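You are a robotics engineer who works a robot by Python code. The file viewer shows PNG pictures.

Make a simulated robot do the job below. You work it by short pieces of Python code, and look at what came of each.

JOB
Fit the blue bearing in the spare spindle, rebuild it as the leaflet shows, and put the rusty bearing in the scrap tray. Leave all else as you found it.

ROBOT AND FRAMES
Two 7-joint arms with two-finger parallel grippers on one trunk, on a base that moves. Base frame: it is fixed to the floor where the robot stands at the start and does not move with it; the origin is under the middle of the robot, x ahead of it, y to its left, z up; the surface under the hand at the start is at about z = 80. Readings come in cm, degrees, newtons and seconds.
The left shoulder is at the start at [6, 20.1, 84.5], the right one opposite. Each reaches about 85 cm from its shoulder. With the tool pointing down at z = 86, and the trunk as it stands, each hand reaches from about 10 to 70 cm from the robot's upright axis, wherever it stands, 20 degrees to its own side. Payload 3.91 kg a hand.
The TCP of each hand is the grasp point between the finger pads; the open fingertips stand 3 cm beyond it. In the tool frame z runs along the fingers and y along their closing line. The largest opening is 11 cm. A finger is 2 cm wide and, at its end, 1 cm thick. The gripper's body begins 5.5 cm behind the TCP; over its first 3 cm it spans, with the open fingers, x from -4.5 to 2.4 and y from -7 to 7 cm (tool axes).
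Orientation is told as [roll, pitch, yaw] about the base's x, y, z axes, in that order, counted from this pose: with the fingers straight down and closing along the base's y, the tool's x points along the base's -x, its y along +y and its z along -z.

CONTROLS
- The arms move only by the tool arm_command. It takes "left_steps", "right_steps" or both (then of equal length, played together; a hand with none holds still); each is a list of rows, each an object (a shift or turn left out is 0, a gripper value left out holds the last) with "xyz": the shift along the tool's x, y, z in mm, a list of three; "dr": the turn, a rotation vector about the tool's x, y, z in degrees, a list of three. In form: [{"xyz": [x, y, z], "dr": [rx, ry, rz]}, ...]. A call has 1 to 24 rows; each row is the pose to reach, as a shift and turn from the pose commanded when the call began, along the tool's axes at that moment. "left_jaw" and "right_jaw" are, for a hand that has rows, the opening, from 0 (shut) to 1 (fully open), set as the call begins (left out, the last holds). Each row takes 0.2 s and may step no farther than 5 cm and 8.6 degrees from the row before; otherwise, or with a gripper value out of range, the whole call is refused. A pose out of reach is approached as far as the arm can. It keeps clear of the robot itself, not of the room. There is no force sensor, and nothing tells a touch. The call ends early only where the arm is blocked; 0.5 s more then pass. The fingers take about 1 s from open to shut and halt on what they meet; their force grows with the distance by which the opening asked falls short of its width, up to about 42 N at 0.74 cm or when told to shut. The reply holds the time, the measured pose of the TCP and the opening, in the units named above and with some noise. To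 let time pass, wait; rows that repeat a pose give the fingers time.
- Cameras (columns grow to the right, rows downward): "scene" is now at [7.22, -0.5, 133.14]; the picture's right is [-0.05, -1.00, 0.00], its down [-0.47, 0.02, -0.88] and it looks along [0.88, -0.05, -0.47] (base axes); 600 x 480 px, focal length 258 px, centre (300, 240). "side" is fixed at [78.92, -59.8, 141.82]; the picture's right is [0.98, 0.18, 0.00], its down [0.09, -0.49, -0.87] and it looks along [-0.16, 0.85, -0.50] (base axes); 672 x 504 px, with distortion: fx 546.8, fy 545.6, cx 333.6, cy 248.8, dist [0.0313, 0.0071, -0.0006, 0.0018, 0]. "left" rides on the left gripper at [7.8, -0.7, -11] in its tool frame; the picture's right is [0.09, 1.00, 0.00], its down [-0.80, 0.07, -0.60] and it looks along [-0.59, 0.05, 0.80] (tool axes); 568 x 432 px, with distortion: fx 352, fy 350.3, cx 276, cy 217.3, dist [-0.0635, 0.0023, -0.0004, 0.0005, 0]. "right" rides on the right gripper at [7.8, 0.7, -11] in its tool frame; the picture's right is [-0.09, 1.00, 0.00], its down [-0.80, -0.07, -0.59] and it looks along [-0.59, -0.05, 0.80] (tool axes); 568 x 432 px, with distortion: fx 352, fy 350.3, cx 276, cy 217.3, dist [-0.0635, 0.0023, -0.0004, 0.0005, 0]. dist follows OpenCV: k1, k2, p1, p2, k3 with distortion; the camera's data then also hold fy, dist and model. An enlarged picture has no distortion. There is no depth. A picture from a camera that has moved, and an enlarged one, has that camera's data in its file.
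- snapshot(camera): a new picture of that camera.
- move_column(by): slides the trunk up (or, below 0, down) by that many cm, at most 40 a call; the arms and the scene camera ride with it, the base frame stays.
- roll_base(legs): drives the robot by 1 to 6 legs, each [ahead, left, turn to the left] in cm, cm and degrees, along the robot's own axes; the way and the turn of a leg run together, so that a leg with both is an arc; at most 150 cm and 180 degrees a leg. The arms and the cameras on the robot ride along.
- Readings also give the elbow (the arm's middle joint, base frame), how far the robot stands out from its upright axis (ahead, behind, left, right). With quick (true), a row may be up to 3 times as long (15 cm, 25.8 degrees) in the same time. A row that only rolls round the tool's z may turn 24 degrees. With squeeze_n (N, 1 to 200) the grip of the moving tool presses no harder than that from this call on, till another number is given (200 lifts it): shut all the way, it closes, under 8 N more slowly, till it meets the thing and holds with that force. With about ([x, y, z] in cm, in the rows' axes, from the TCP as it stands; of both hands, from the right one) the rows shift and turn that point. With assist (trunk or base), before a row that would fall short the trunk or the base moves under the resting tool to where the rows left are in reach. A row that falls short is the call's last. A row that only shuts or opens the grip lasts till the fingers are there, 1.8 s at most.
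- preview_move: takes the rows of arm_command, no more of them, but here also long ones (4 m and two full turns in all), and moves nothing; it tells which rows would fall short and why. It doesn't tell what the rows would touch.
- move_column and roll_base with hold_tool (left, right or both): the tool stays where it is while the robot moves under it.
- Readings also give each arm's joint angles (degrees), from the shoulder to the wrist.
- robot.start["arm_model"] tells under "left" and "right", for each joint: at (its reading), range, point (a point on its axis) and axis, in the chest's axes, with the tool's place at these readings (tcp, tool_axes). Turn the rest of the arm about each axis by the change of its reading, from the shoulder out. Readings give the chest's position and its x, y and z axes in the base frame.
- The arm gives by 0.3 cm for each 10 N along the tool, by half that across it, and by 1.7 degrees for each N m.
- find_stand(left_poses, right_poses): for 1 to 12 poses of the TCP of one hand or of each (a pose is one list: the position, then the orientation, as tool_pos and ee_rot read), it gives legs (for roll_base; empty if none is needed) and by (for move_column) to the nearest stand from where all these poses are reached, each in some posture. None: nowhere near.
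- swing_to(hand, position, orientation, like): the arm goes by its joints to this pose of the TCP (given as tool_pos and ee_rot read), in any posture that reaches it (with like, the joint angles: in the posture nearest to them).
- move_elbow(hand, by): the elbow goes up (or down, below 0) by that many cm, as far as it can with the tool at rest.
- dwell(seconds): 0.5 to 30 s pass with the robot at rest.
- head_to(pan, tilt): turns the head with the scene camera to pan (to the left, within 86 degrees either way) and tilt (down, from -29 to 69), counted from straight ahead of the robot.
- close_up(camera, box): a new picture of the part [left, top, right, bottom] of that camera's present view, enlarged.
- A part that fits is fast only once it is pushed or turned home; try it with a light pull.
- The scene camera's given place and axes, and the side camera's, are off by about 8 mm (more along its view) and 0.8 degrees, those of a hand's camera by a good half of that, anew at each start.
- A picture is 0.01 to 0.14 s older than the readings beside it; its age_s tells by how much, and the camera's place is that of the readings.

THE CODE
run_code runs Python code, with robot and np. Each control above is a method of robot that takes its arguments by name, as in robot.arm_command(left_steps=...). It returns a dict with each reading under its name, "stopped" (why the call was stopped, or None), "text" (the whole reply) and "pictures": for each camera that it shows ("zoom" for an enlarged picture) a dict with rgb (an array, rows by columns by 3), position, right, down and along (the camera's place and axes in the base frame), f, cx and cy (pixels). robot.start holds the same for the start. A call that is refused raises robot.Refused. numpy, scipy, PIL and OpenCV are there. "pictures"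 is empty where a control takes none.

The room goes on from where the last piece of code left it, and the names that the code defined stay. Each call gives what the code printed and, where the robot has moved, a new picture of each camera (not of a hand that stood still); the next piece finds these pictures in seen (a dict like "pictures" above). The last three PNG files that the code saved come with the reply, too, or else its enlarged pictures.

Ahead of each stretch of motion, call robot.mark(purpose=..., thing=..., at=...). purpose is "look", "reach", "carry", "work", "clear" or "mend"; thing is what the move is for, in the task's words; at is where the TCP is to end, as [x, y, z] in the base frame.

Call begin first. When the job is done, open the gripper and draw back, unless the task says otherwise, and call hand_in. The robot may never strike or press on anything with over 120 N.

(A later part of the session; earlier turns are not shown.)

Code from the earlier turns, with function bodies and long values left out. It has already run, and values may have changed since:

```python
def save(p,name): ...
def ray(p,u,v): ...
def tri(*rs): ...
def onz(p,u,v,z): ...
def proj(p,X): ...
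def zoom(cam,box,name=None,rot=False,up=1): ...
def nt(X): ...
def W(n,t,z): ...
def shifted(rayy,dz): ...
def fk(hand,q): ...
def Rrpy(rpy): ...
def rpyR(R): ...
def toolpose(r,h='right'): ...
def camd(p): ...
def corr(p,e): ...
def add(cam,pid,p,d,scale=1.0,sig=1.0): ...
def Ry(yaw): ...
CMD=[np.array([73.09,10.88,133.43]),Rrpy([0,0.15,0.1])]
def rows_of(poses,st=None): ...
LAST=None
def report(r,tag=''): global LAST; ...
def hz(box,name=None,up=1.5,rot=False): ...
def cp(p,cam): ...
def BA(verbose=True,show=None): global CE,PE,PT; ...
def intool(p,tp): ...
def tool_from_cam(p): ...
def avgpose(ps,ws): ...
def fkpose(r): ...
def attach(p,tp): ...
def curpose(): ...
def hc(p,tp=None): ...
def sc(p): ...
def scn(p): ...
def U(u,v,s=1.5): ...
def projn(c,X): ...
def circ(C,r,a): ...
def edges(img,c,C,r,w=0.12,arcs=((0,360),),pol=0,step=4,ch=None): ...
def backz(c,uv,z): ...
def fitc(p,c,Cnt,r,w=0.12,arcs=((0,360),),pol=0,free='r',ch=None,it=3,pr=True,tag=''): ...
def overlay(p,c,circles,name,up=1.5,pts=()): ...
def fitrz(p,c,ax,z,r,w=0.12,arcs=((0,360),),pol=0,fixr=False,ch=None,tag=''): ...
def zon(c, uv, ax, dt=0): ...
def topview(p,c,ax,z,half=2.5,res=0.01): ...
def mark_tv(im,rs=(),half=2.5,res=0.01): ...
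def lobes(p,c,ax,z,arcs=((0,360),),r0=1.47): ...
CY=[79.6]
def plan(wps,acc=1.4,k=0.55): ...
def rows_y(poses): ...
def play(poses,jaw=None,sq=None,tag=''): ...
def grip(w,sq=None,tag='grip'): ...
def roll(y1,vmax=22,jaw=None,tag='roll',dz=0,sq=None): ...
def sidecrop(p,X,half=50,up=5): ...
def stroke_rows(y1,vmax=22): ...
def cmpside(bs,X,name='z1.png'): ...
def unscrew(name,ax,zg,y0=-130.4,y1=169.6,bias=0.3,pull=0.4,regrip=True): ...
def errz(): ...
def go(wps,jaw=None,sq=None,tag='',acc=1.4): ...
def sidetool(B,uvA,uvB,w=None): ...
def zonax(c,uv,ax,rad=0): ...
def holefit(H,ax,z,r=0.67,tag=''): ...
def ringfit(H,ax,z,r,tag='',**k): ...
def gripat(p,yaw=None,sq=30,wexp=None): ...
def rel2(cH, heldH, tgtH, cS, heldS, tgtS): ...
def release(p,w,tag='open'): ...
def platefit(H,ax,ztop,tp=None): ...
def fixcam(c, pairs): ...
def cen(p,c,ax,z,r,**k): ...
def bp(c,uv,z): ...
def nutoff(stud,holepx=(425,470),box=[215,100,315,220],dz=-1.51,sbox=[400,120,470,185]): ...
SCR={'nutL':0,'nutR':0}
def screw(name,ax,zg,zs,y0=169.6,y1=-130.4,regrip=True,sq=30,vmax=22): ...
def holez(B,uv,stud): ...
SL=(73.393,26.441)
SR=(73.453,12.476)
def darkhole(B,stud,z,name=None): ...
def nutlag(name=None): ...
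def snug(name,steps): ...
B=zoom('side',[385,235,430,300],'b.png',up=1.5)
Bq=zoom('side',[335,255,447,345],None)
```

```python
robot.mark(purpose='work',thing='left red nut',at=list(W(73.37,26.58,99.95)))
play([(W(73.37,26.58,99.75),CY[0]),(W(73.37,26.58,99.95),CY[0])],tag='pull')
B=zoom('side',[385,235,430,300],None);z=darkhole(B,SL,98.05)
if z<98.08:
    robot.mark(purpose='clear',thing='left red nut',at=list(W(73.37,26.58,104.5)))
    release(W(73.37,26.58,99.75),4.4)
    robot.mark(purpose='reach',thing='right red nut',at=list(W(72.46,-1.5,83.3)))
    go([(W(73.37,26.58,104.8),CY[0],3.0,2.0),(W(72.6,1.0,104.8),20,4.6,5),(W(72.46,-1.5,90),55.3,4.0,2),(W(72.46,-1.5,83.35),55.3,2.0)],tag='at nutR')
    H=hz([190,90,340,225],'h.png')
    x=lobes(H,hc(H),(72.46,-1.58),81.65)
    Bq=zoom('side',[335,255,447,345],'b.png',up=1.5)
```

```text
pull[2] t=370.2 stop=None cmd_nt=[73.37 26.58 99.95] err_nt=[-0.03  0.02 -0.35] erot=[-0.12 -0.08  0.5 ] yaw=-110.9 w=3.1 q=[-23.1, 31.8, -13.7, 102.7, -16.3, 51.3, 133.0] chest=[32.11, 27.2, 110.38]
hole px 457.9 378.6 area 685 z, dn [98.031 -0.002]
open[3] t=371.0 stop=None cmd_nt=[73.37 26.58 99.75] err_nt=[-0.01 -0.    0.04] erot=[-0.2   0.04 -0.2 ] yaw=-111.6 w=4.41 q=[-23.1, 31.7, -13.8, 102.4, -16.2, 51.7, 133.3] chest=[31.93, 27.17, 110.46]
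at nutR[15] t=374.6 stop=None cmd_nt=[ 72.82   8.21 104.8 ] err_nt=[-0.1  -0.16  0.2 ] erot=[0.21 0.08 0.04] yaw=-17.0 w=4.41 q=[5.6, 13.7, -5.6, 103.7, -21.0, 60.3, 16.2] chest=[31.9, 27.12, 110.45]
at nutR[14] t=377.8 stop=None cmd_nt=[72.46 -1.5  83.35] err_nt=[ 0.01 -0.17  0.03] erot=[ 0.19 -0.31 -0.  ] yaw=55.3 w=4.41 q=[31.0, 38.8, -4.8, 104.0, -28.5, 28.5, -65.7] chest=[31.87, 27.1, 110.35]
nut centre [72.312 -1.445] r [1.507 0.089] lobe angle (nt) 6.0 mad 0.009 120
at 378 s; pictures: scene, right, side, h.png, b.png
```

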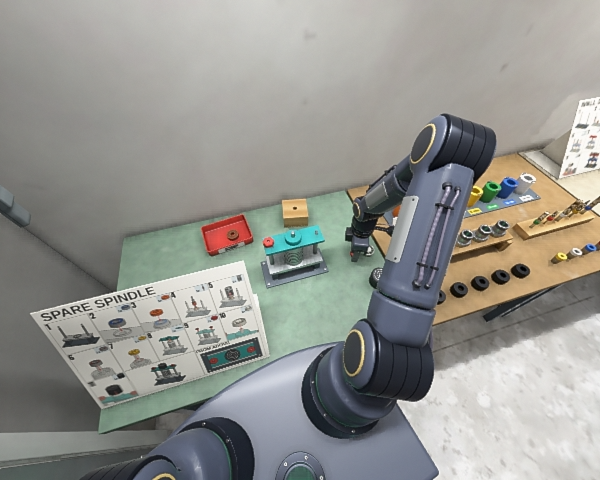

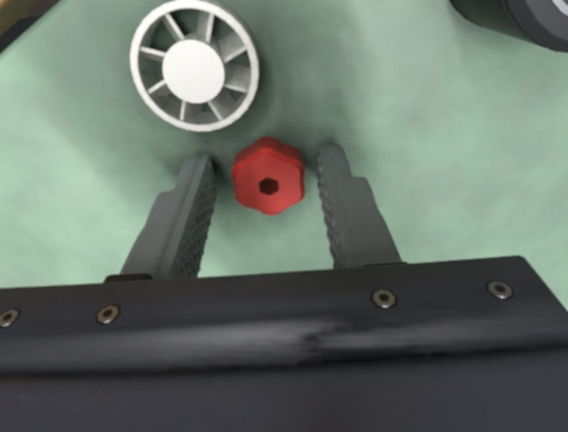

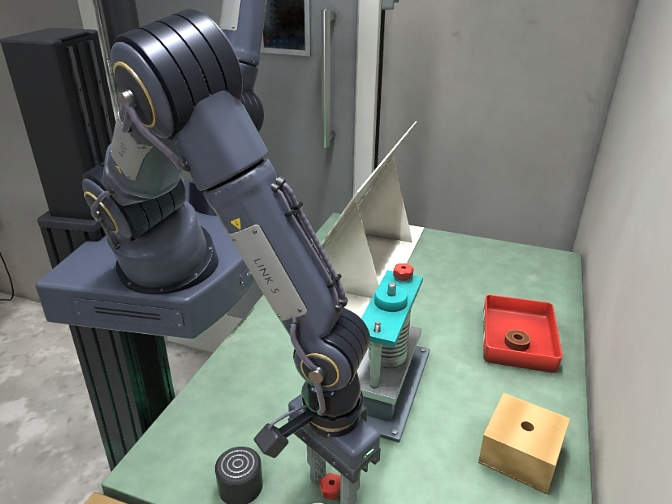

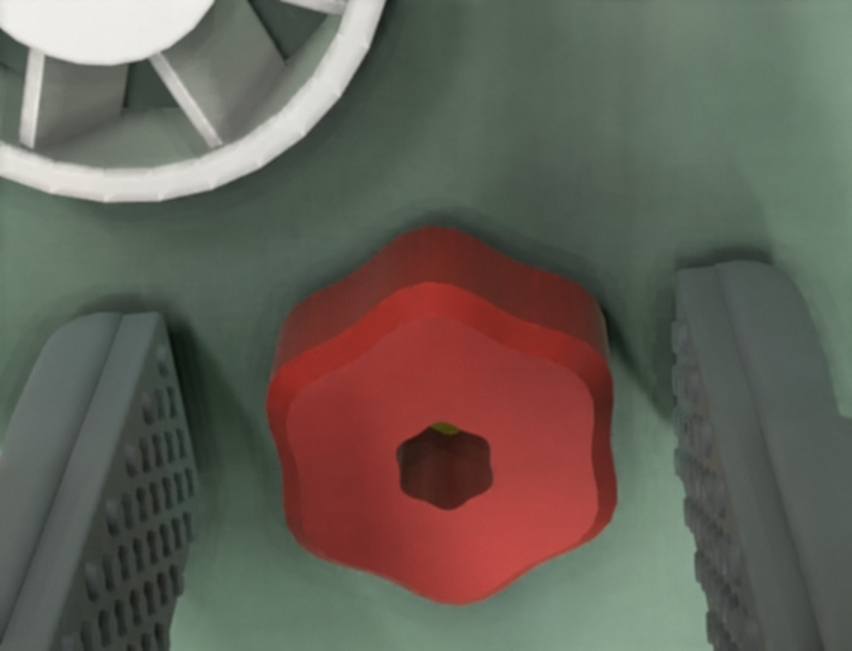

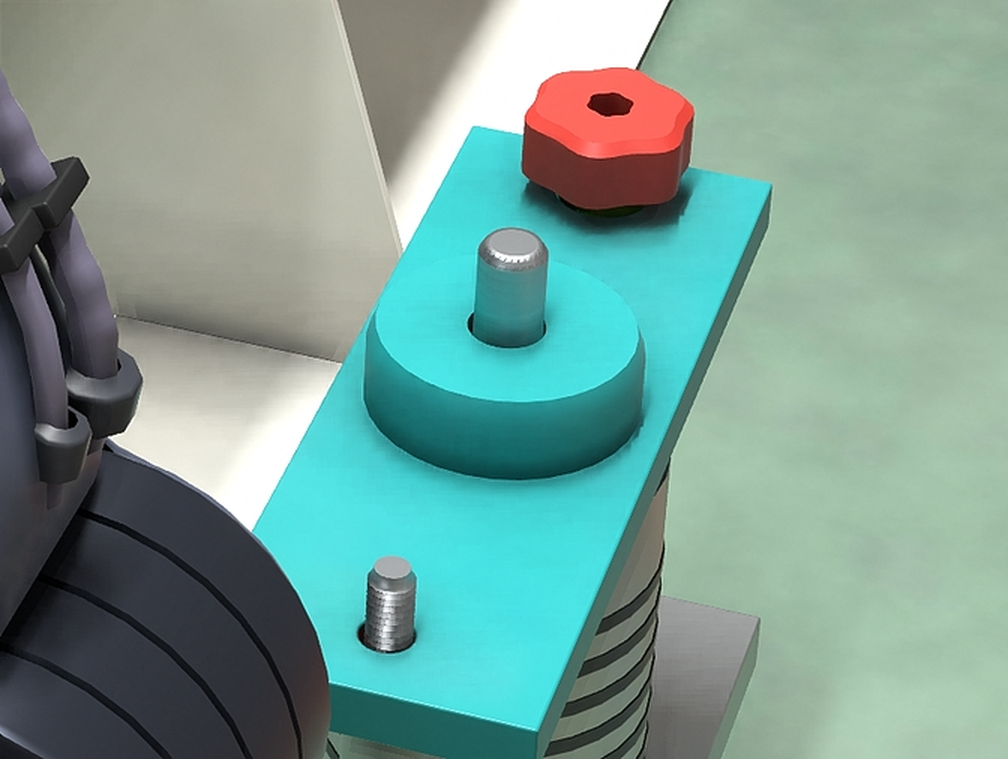

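```python
robot.mark(purpose='reach',thing='right red nut',at=list(W(72.37,-1.46,83.3)))
gripat(W(72.37,-1.46,83.3),sq=30,wexp=3.08)
if 2.8<LAST['right_grip_width']<3.15:
    robot.mark(purpose='carry',thing='right red nut',at=list(W(73.48,12.6,101.3)))
    go([(W(72.37,-1.46,90),55.3,4.0,3),(W(72.6,1.0,104.5),100,4.6,4),(W(73.48,12.6,104.5),169.6,4.6,2.0),(W(73.48,12.6,101.4),169.6,1.5)],tag='carry nutR')
    H=hz([215,100,315,220],'h.png');c=hc(H);tp=nt(curpose()[0])
    x=lobes(H,c,(tp[0],tp[1]),tp[2]-1.71)
    B=zoom('side',[355,285,400,350],'b.png',up=1.5)
    cS=sc(B)
    print(projn(cS,W(*SR,97.46))*1.5)
    for dz in (-1.85,-2.95):
        print(dz,projn(cS,W(SR[0]+1.6,SR[1],tp[2]+dz))*1.5)
```

```text
grip[4] t=379.3 stop=None cmd_nt=[72.37 -1.46 83.3 ] err_nt=[ 0.16 -0.19  0.04] erot=[ 0.18 -0.08  0.1 ] yaw=55.4 w=2.99 q=[30.9, 39.0, -4.8, 103.9, -28.5, 28.5, -65.6] chest=[31.87, 27.1, 110.35]
carry nutR[20] t=383.6 stop=None cmd_nt=[ 73.48  12.6  101.4 ] err_nt=[-0.11 -0.11  0.13] erot=[-0.2  0.  -0.3] yaw=169.3 w=2.94 q=[23.8, 20.9, 22.6, 105.9, -33.5, 58.5, -153.0] chest=[31.86, 27.13, 110.35]
nut centre [73.541 12.509] r [ 1.481 -0.099] lobe angle (nt) 59.3 mad 0.031 77
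[[505.144 434.198]]
-1.85 [[651.158 307.499]]
-2.95 [[645.591 386.572]]
at 384 s; pictures: scene, right, side, h.png, b.png
```

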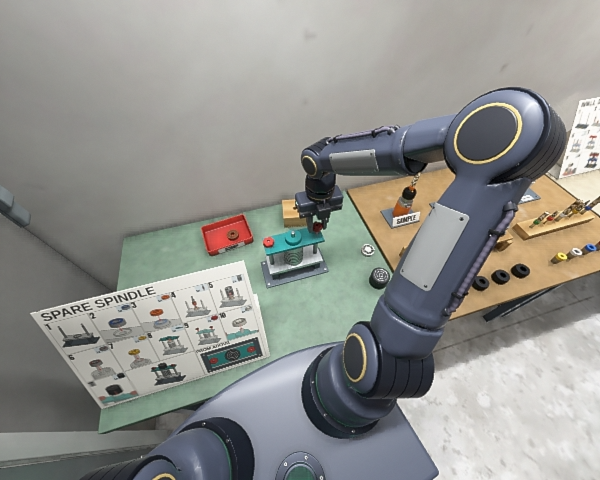

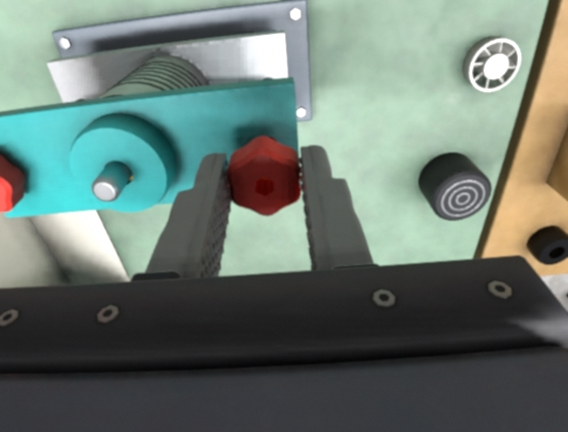

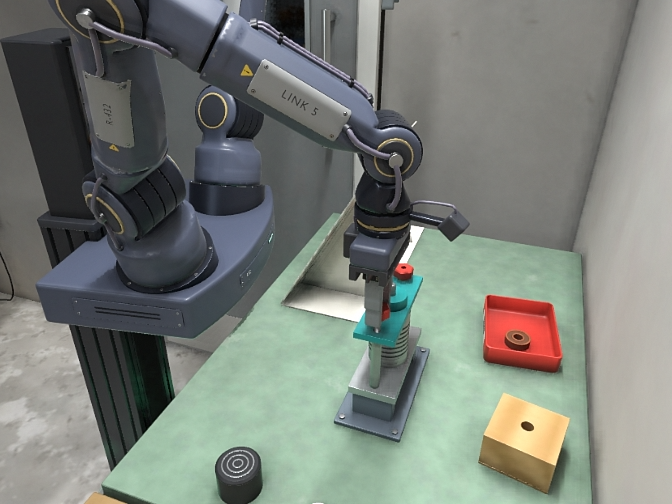

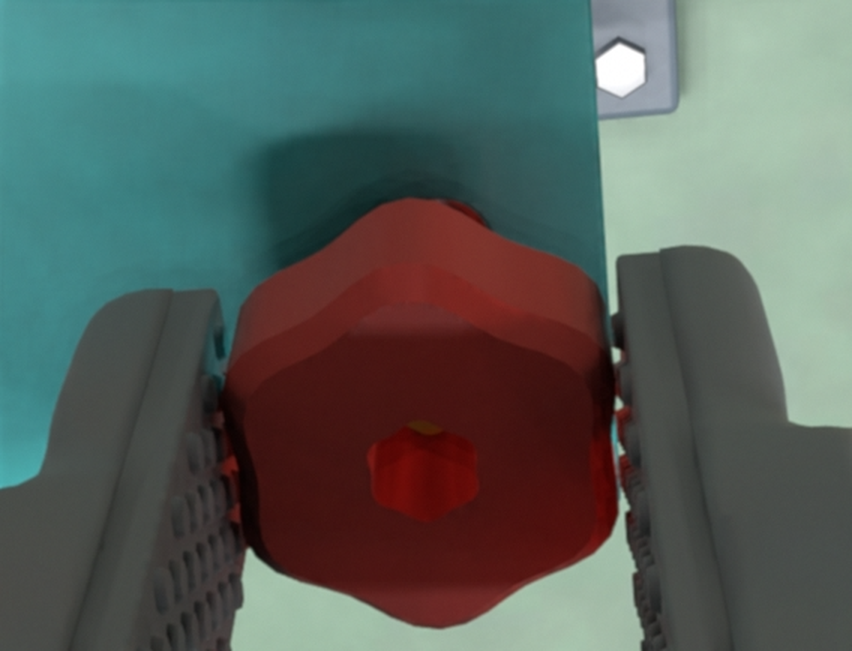

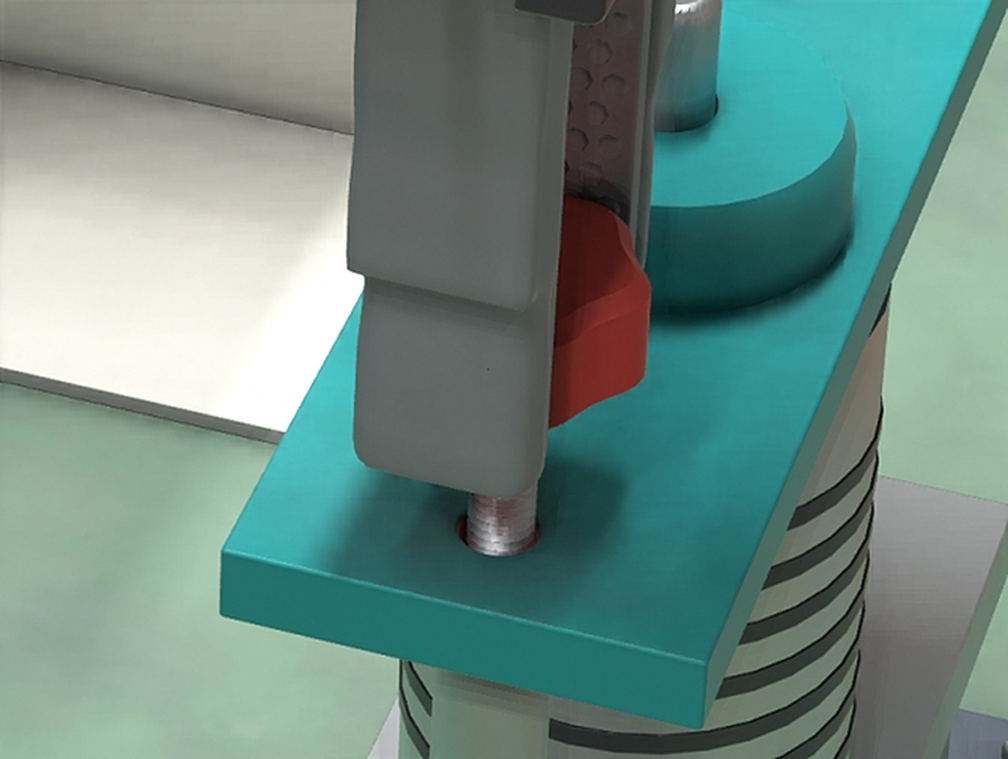

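```python
hole,sh=nutoff(None,holepx=(424,472),sbox=[75,155,145,215])
print('offset',(hole-sh)[:2]-np.array([SR[0]-73.41,SR[1]-19.47]))
H=hz([215,100,315,220],'h.png');c=hc(H)
print('plate end',bp(c,(591,10),96.14),bp(c,(605,280),96.14),'hole edge',bp(c,(488,225),96.14),bp(c,(462,203),96.14))
```

```text
shaft circle [73.503 19.567 99.32 ] r 0.441 n 90 mad 0.0073
shaft circle [73.503 19.568 99.32 ] r 0.44 n 90 mad 0.0075
hole [ 73.545  12.592 100.01 ] rel shaft [ 0.041 -6.975]
offset [-0.002  0.019]
plate end [75.603 11.048 96.14 ] [73.117 11.048 96.14 ] hole edge [73.75  12.075 96.14 ] [73.98 12.29 96.14]
at 384 s; pictures: h4.png, h.png
```

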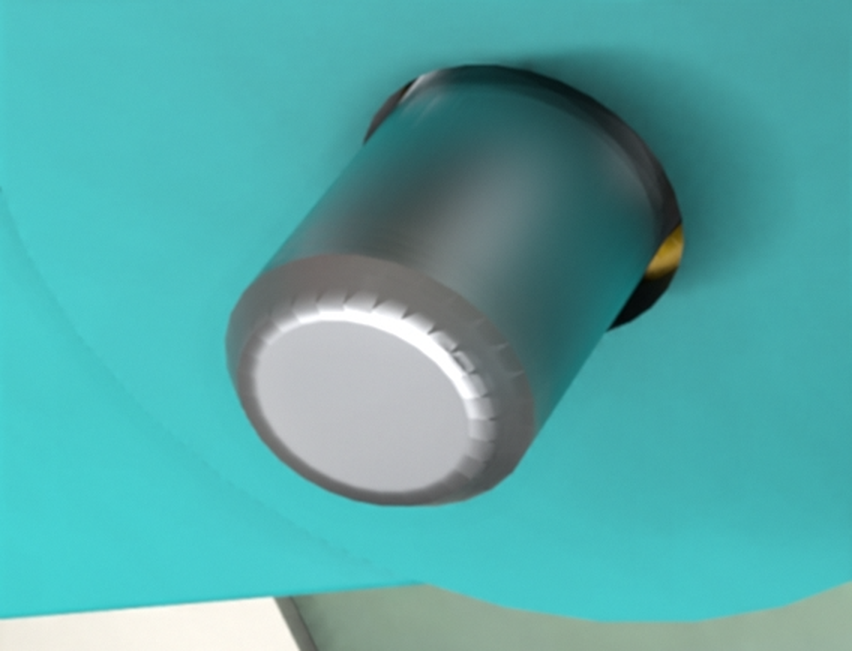

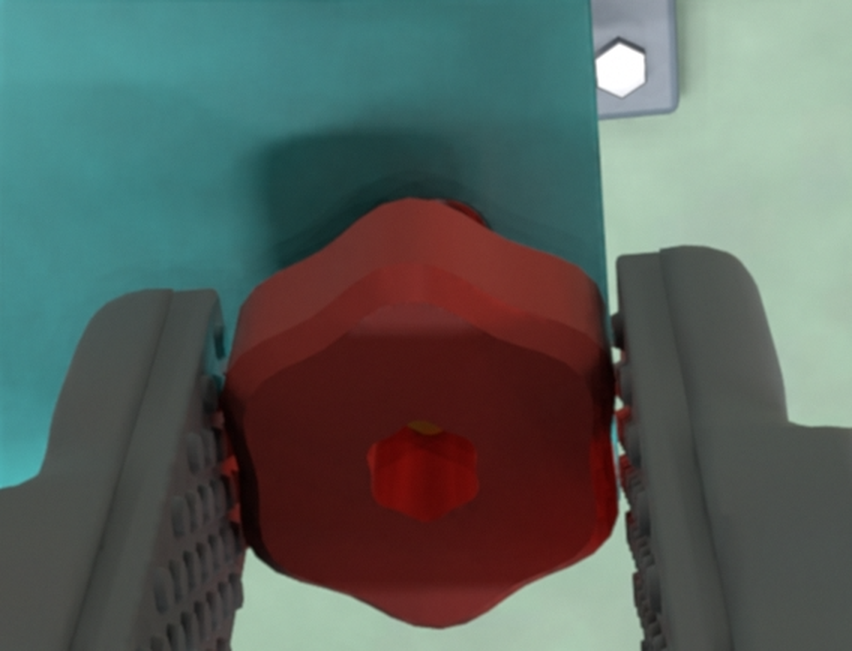

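```python
robot.mark(purpose='carry',thing='right red nut',at=list(W(73.47,12.59,99.9)))
go([(W(73.47,12.59,100.25),169.6,0.4)],tag='enter')
if errz()<0.33:
    robot.mark(purpose='work',thing='right red nut',at=list(W(73.45,12.59,99.78)))
    play([(W(73.46,12.59,100.05),169.6),(W(73.46,12.59,99.87),169.6)],tag='thread')
    if errz()<0.4:
        screw('nutR',(73.45,12.59),None,99.78,regrip=False)
B=zoom('side',[355,285,400,350],'b.png',up=1.5)
try: darkhole(B,SR,98.44)
except Exception as e: print(e)
H=hz([215,100,315,220],'h.png')
```

```text
enter[3] t=384.5 stop=None cmd_nt=[ 73.47  12.59 100.25] err_nt=[-0.09  0.02  0.12] erot=[-0.2  0.  -0.3] yaw=169.3 w=2.94 q=[23.8, 22.0, 22.1, 106.5, -34.5, 56.9, -152.3] chest=[31.87, 27.12, 110.35]
thread[2] t=385.2 stop=None cmd_nt=[73.46 12.59 99.87] err_nt=[-0.06 -0.08  0.23] erot=[-0.2  0.  -0.4] yaw=169.2 w=2.93 q=[23.8, 22.4, 21.9, 106.7, -34.8, 56.4, -152.0] chest=[31.85, 27.11, 110.36]
screw[16] t=388.8 stop=None cmd_nt=[73.45 12.59 99.78] err_nt=[-0.03 -0.1   0.16] erot=[-0.14 -0.04 -0.1 ] yaw=-130.5 w=2.95 q=[-20.8, 24.6, -34.4, 106.8, -8.3, 48.9, 125.3] chest=[31.87, 27.15, 110.44]
turned 300.0 expected drop 0.104 yaw lag -0.1
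hole px 508.6 369.2 area 807 z, dn [98.382 -0.003]
at 389 s; pictures: scene, right, side, b.png, h.png
```

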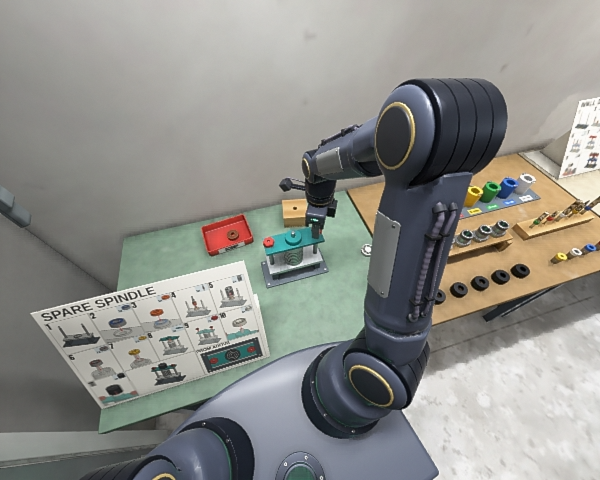

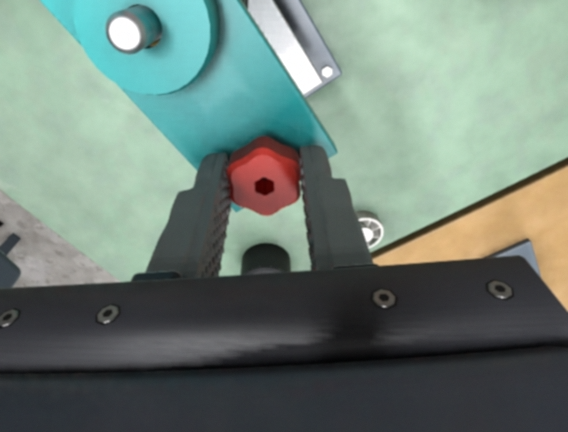

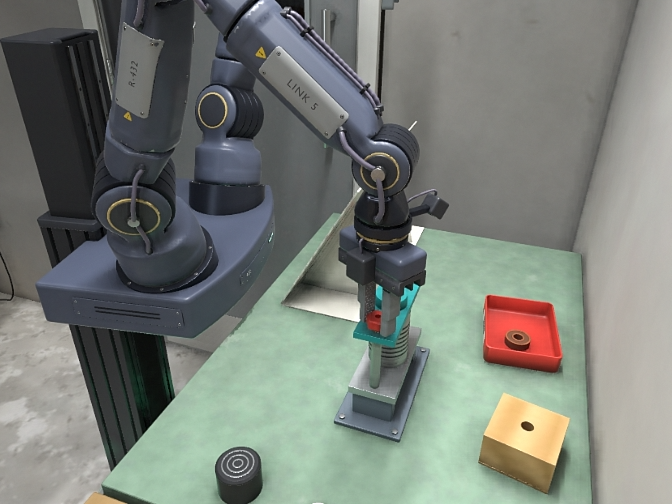

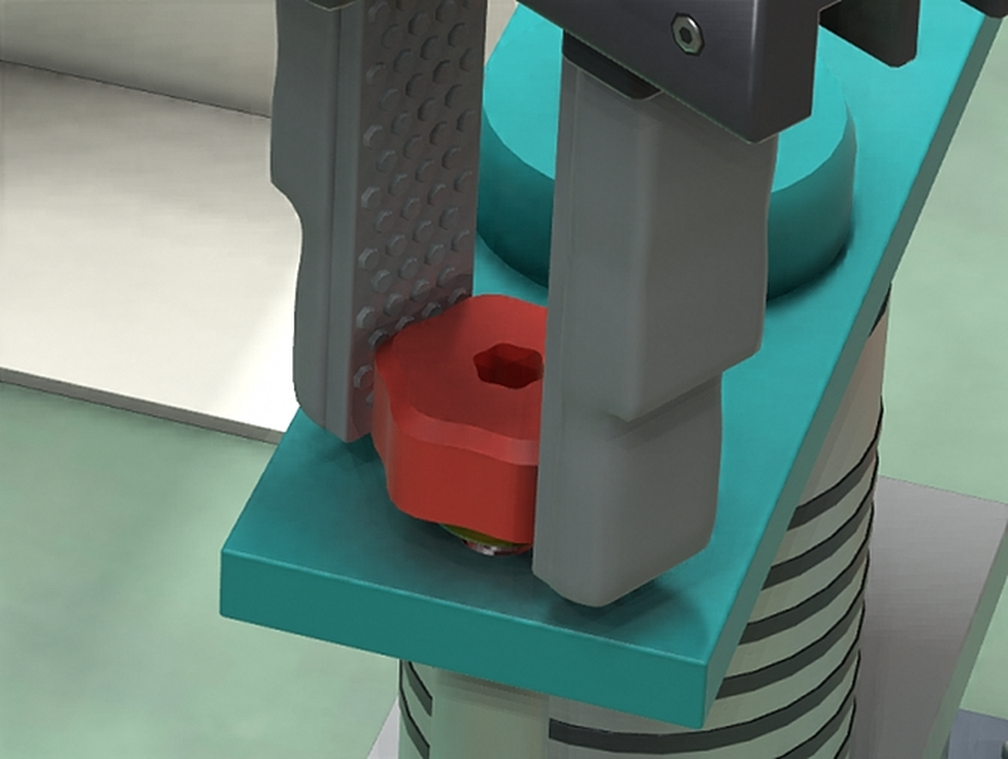

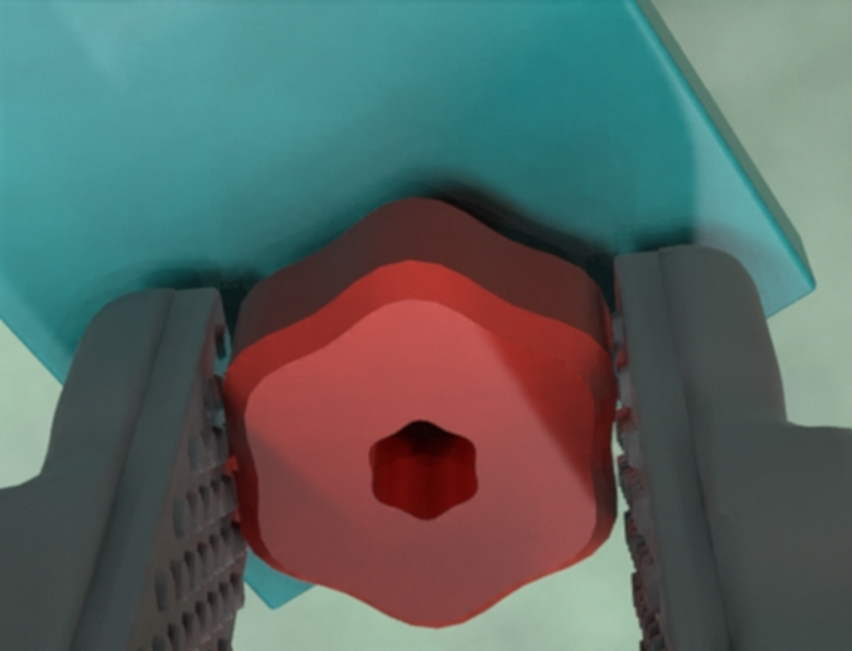

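```python
robot.mark(purpose='work',thing='right red nut',at=list(W(73.44,12.59,99.55)))
zexp=98.39;ok=True
for k,(zg,zs) in enumerate([(99.85,99.76),(99.75,99.66),(99.66,99.57)]):
    screw('nutR',(73.44,12.59),zg,zs,sq=30)
    B=zoom('side',[355,285,400,350],'b.png',up=1.5)
    zexp-=0.104
    z=darkhole(B,SR,zexp+0.04)
    if abs(z-zexp)>0.06: print('unexpected');ok=False;break
nutlag('h.png')
```

```text
open[1] t=389.5 stop=None cmd_nt=[73.45 12.59 99.78] err_nt=[0.09 0.07 0.17] erot=[-0.14 -0.04 -0.1 ] yaw=-130.5 w=4.34 q=[-20.8, 24.6, -34.3, 106.7, -8.3, 49.0, 125.4] chest=[31.88, 27.19, 110.44]
back[16] t=393.1 stop=None cmd_nt=[73.44 12.59 99.85] err_nt=[ 0.04 -0.14  0.11] erot=[-0.1  0.2  0.1] yaw=169.7 w=4.34 q=[24.7, 22.9, 22.7, 106.6, -35.1, 56.4, -152.1] chest=[31.87, 27.16, 110.44]
grip[1] t=394.7 stop=None cmd_nt=[73.44 12.59 99.85] err_nt=[ 0.03 -0.14  0.07] erot=[-0.1  0.  -0.1] yaw=169.5 w=3.12 q=[24.7, 22.7, 22.6, 106.8, -35.3, 56.1, -152.0] chest=[31.89, 27.18, 110.44]
screw[16] t=398.3 stop=None cmd_nt=[73.44 12.59 99.76] err_nt=[ 0.11 -0.02  0.1 ] erot=[-0.05 -0.09 -0.2 ] yaw=-130.6 w=3.12 q=[-21.0, 24.6, -34.7, 107.2, -8.1, 48.3, 125.3] chest=[31.94, 27.17, 110.38]
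turned 600.0 expected drop 0.208 yaw lag -0.2
hole px 506.2 376.0 area 849 z, dn [98.279 -0.027]
open[1] t=399.3 stop=None cmd_nt=[73.44 12.59 99.76] err_nt=[ 0.01 -0.05  0.11] erot=[-0.1  -0.17  0.2 ] yaw=-130.2 w=4.3 q=[-21.0, 24.6, -34.6, 107.0, -8.2, 48.6, 125.0] chest=[31.82, 27.24, 110.39]
back[16] t=402.9 stop=None cmd_nt=[73.44 12.59 99.75] err_nt=[-0.02 -0.05  0.08] erot=[ 0.   0.3 -0.1] yaw=169.5 w=4.3 q=[24.6, 22.7, 22.6, 106.8, -35.2, 56.3, -152.1] chest=[31.82, 27.21, 110.39]
grip[1] t=404.2 stop=None cmd_nt=[73.44 12.59 99.75] err_nt=[-0.01 -0.01  0.12] erot=[-0.2 -0.1  0.2] yaw=169.8 w=2.99 q=[24.6, 22.5, 22.6, 107.1, -35.4, 55.9, -152.0] chest=[31.84, 27.23, 110.38]
screw[16] t=407.8 stop=None cmd_nt=[73.44 12.59 99.66] err_nt=[-0.07 -0.23  0.1 ] erot=[-0.14 -0.04  0.  ] yaw=-130.4 w=2.98 q=[-20.7, 24.7, -34.3, 107.0, -8.3, 48.6, 125.3] chest=[31.9, 27.04, 110.48]
turned 900.0 expected drop 0.312 yaw lag 0.0
hole px 507.0 383.1 area 880 z, dn [98.183 -0.013]
open[1] t=408.5 stop=None cmd_nt=[73.44 12.59 99.66] err_nt=[-0.11 -0.04  0.22] erot=[-0.22  0.01 -0.1 ] yaw=-130.5 w=4.3 q=[-20.8, 24.7, -34.3, 106.9, -8.3, 48.7, 125.5] chest=[31.68, 27.22, 110.39]
back[16] t=412.1 stop=None cmd_nt=[73.44 12.59 99.66] err_nt=[ 0.   -0.17  0.01] erot=[-0.1  0.2  0.2] yaw=169.8 w=4.3 q=[25.2, 23.0, 23.2, 106.8, -35.7, 56.2, -152.0] chest=[31.68, 27.19, 110.39]
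grip[1] t=413.4 stop=None cmd_nt=[73.44 12.59 99.66] err_nt=[-0.01 -0.02  0.08] erot=[-0.2 -0.2  0.4] yaw=170.0 w=2.97 q=[25.1, 22.8, 23.2, 107.1, -35.9, 55.9, -151.9] chest=[31.69, 27.21, 110.39]
screw[16] t=416.9 stop=None cmd_nt=[73.44 12.59 99.57] err_nt=[ 0.09 -0.03  0.04] erot=[-0.01 -0.22  0.2 ] yaw=-130.2 w=2.96 q=[-20.2, 24.6, -34.0, 107.2, -8.2, 48.1, 124.6] chest=[31.88, 27.22, 110.35]
turned 1200.0 expected drop 0.417 yaw lag 0.2
hole px 506.5 389.8 area 929 z, dn [98.087 -0.014]
nut centre [73.487 12.624] r [ 1.519 -0.094] lobe angle (nt) 56.9 mad 0.011 112
nut lag behind the hand -3.1
at 417 s; pictures: scene, right, side, b.png, h.png
```

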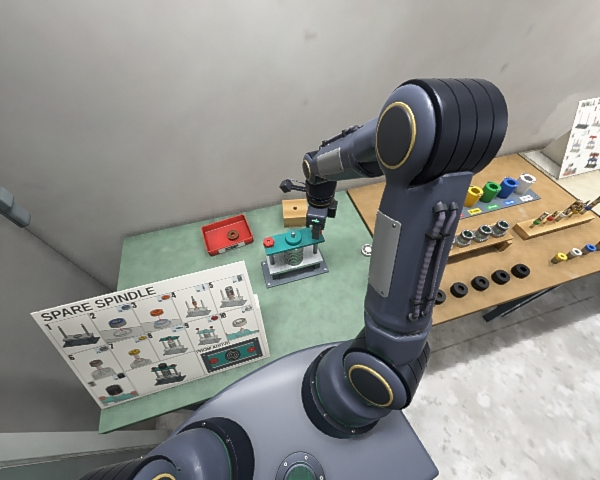

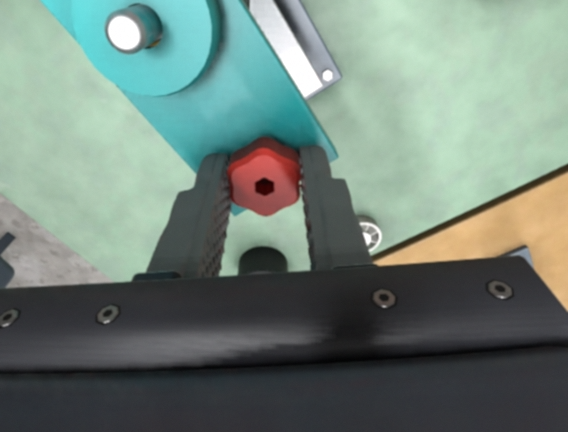

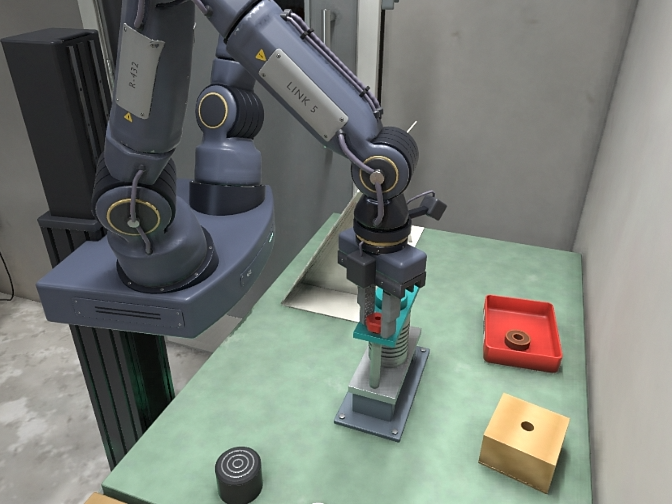

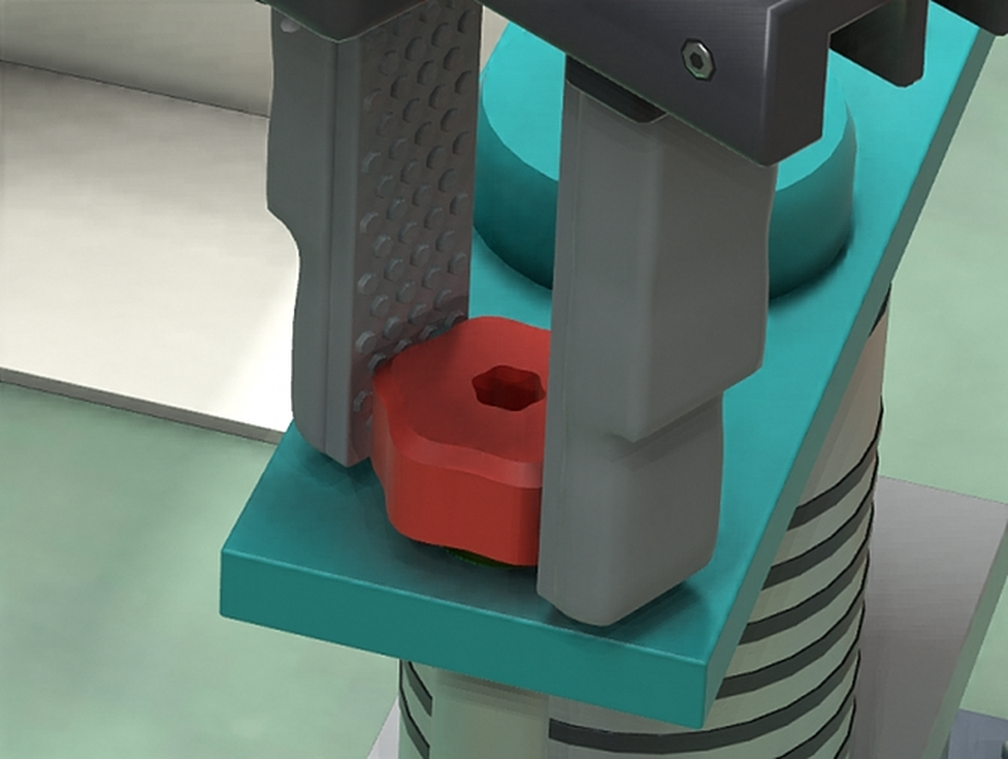

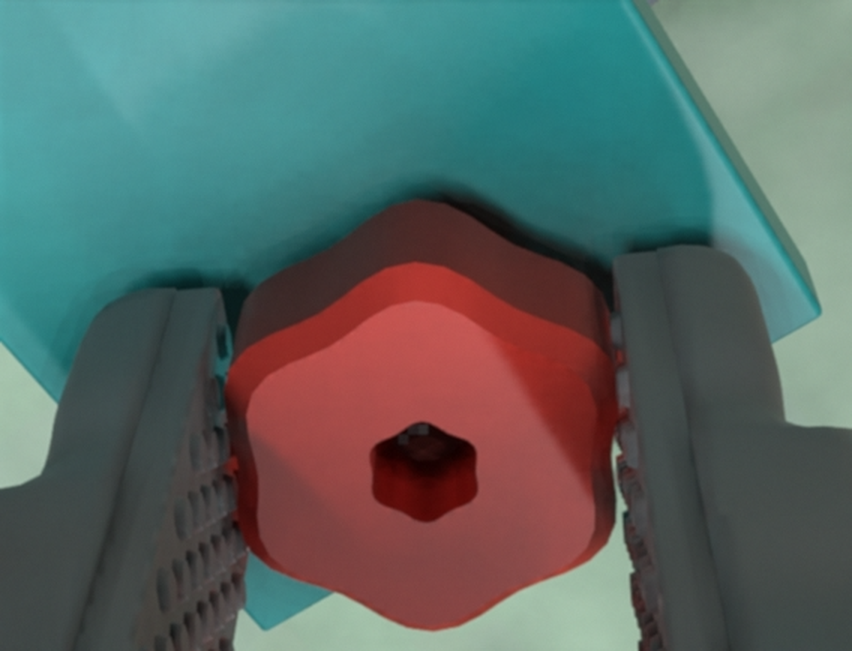

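```python
robot.mark(purpose='work',thing='right red nut',at=list(W(73.44,12.59,99.5)))
screw('nutR',(73.44,12.59),99.56,99.5,y1=169.6-235,sq=30)
lag=nutlag('h.png')
if lag<2.5: print(snug('nutR',[28,16,16]))
B=zoom('side',[355,285,400,350],'b.png',up=1.5)
try: darkhole(B,SR,98.05)
except Exception as e: print(e)
```

```text
open[1] t=417.9 stop=None cmd_nt=[73.44 12.59 99.57] err_nt=[-0.08 -0.19  0.12] erot=[ 0.04 -0.14  0.1 ] yaw=-130.3 w=4.34 q=[-20.2, 24.6, -34.0, 107.2, -8.2, 48.2, 124.7] chest=[31.77, 27.24, 110.5]
back[16] t=421.5 stop=None cmd_nt=[73.44 12.59 99.56] err_nt=[ 0.08 -0.07  0.12] erot=[-0.2 -0.2  0.2] yaw=169.8 w=4.34 q=[25.1, 22.9, 23.2, 107.0, -35.9, 55.9, -151.7] chest=[31.77, 27.22, 110.5]
grip[1] t=422.9 stop=None cmd_nt=[73.44 12.59 99.56] err_nt=[ 0.1  -0.07  0.16] erot=[-0.2 -0.1  0.2] yaw=169.8 w=3.11 q=[25.0, 23.0, 23.1, 106.9, -35.9, 56.1, -151.7] chest=[31.75, 27.21, 110.5]
screw[13] t=425.9 stop=None cmd_nt=[73.44 12.59 99.5 ] err_nt=[ 0.12 -0.1   0.14] erot=[0.22 0.03 0.1 ] yaw=-65.3 w=3.11 q=[-10.5, 22.8, -21.5, 106.8, -15.2, 49.4, 66.0] chest=[31.76, 27.22, 110.5]
turned 1435.0 expected drop 0.498 yaw lag 0.1
nut centre [73.395 12.657] r [1.503 0.091] lobe angle (nt) 1.7 mad 0.011 112
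nut lag behind the hand -3.3
snug[4] t=427.0 stop=None cmd_nt=[73.44 12.59 99.5 ] err_nt=[ 0.1  -0.04  0.13] erot=[ 0.01 -0.1   0.8 ] yaw=-92.6 w=3.13 q=[-13.9, 23.4, -25.6, 106.9, -13.1, 48.9, 91.5] chest=[31.76, 27.24, 110.54]
nut centre [73.462 12.47 ] r [ 1.354 -0.068] lobe angle (nt) 35.4 mad 0.029 112
nut lag behind the hand -1.6
turned 1463.0 yaw lag 0.8
snug[2] t=427.9 stop=None cmd_nt=[73.44 12.59 99.5 ] err_nt=[ 0.02 -0.03  0.16] erot=[ 0.08 -0.11  0.4 ] yaw=-109.0 w=2.99 q=[-16.9, 24.0, -29.5, 107.1, -10.9, 48.5, 106.2] chest=[32.0, 27.09, 110.54]
nut centre [73.474 12.624] r [1.448 0.095] lobe angle (nt) 35.5 mad 0.035 112
nut lag behind the hand 14.5
turned 1479.0 yaw lag 0.4
True
hole px 507.4 393.9 area 1092 z, dn [98.033 -0.001]
at 428 s; pictures: scene, right, side, h.png, b.png
```

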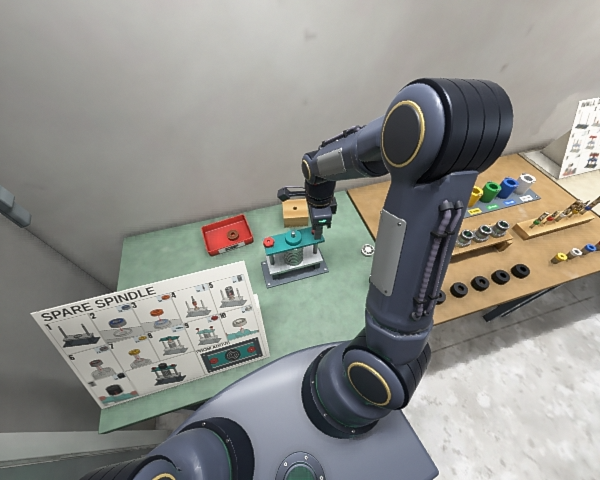

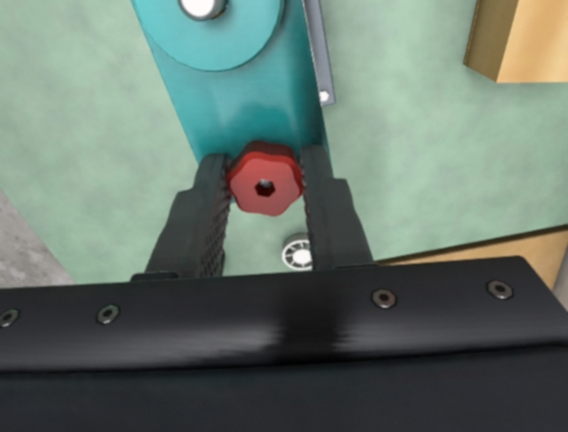

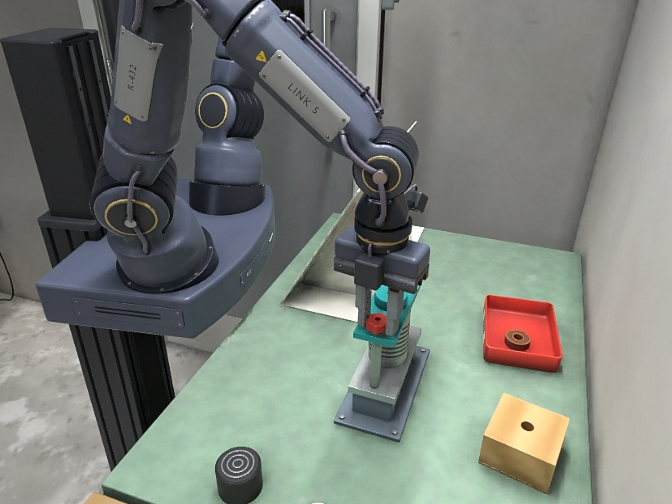

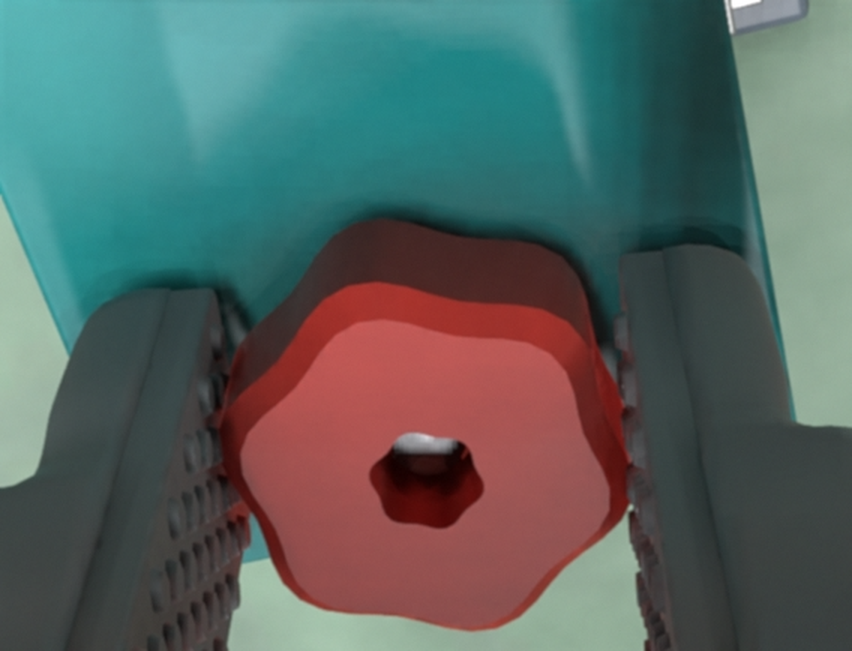

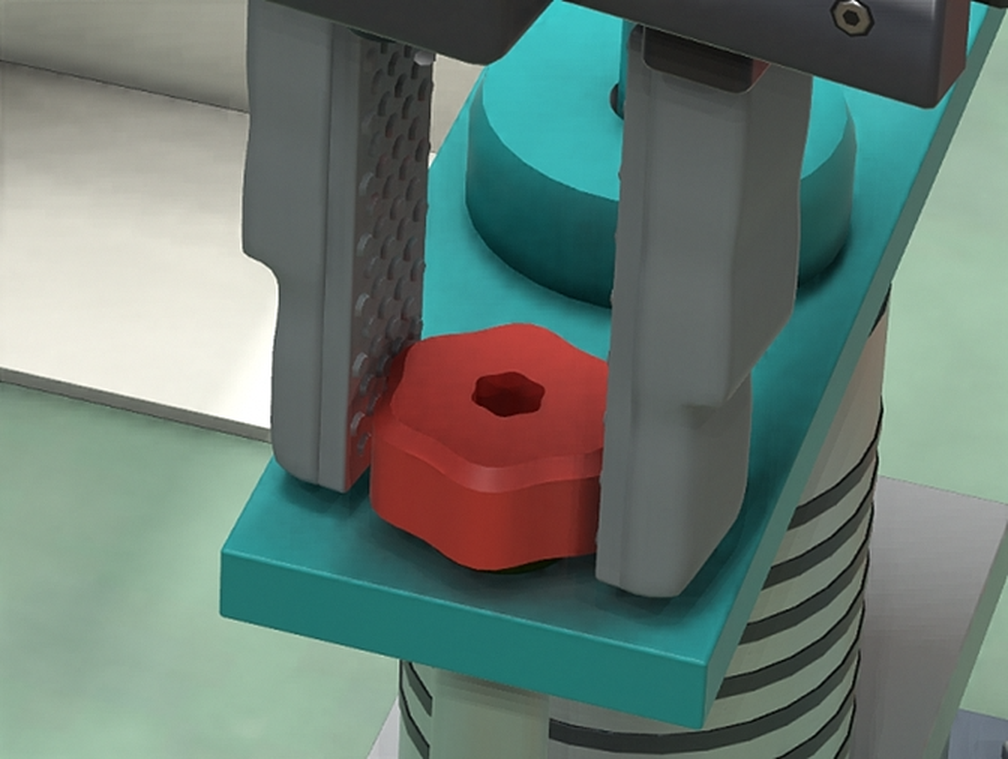

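```python
Y2=-100.4
robot.mark(purpose='work',thing='right red nut',at=list(W(73.44,12.59,99.95)))
play([(W(73.44,12.59,99.75),CY[0]),(W(73.44,12.59,99.95),CY[0])],tag='pull')
B=zoom('side',[355,285,400,350],None);z=darkhole(B,SR,98.05)
if z<98.08:
    robot.mark(purpose='clear',thing='right red nut',at=list(W(73.44,12.59,103.5)))
    release(W(73.44,12.59,99.75),5.8)
    robot.mark(purpose='reach',thing='white fan',at=list(W(72.47,-6.38,83.1)))
    go([(W(73.44,12.59,104),CY[0],3.0,2.2),(W(72.47,-5.5,103),Y2,4.6,6),(W(72.47,-6.38,88),Y2,4.0,2),(W(72.47,-6.38,83.15),Y2,2.0)],tag='at fan')
    H=hz([170,80,360,240],'h.png')
    f=ringfit(H,(72.49,-6.42),81.3,2.222,'fan rim',w=.25,pol=-1,free='z')
    Bq=zoom('side',[335,255,447,345],'b.png',up=1.5)
```

```text
pull[2] t=428.6 stop=None cmd_nt=[73.44 12.59 99.95] err_nt=[ 0.02 -0.03 -0.29] erot=[ 0.07 -0.21  0.1 ] yaw=-109.3 w=3.0 q=[-17.0, 23.8, -29.5, 107.2, -10.9, 48.5, 106.4] chest=[32.03, 27.14, 110.43]
hole px 507.4 394.0 area 1090 z, dn [98.032 -0.   ]
open[3] t=429.7 stop=None cmd_nt=[73.44 12.59 99.75] err_nt=[ 0.03  0.04 -0.02] erot=[ 0.1  -0.02  0.  ] yaw=-109.4 w=5.81 q=[-17.0, 23.7, -29.6, 107.0, -10.9, 48.9, 106.4] chest=[31.79, 27.23, 110.4]
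at fan[14] t=432.8 stop=None cmd_nt=[72.47 -6.38 83.15] err_nt=[ 0.18 -0.19  0.06] erot=[ 0.   0.  -0.2] yaw=-100.6 w=5.81 q=[21.7, 42.3, -25.9, 98.7, 4.0, 28.8, 58.0] chest=[31.69, 27.12, 110.43]
fan rim circle [72.242 -6.548 81.288] r 2.222 n 90 mad 0.0046
at 433 s; pictures: scene, right, side, h.png, b.png
```

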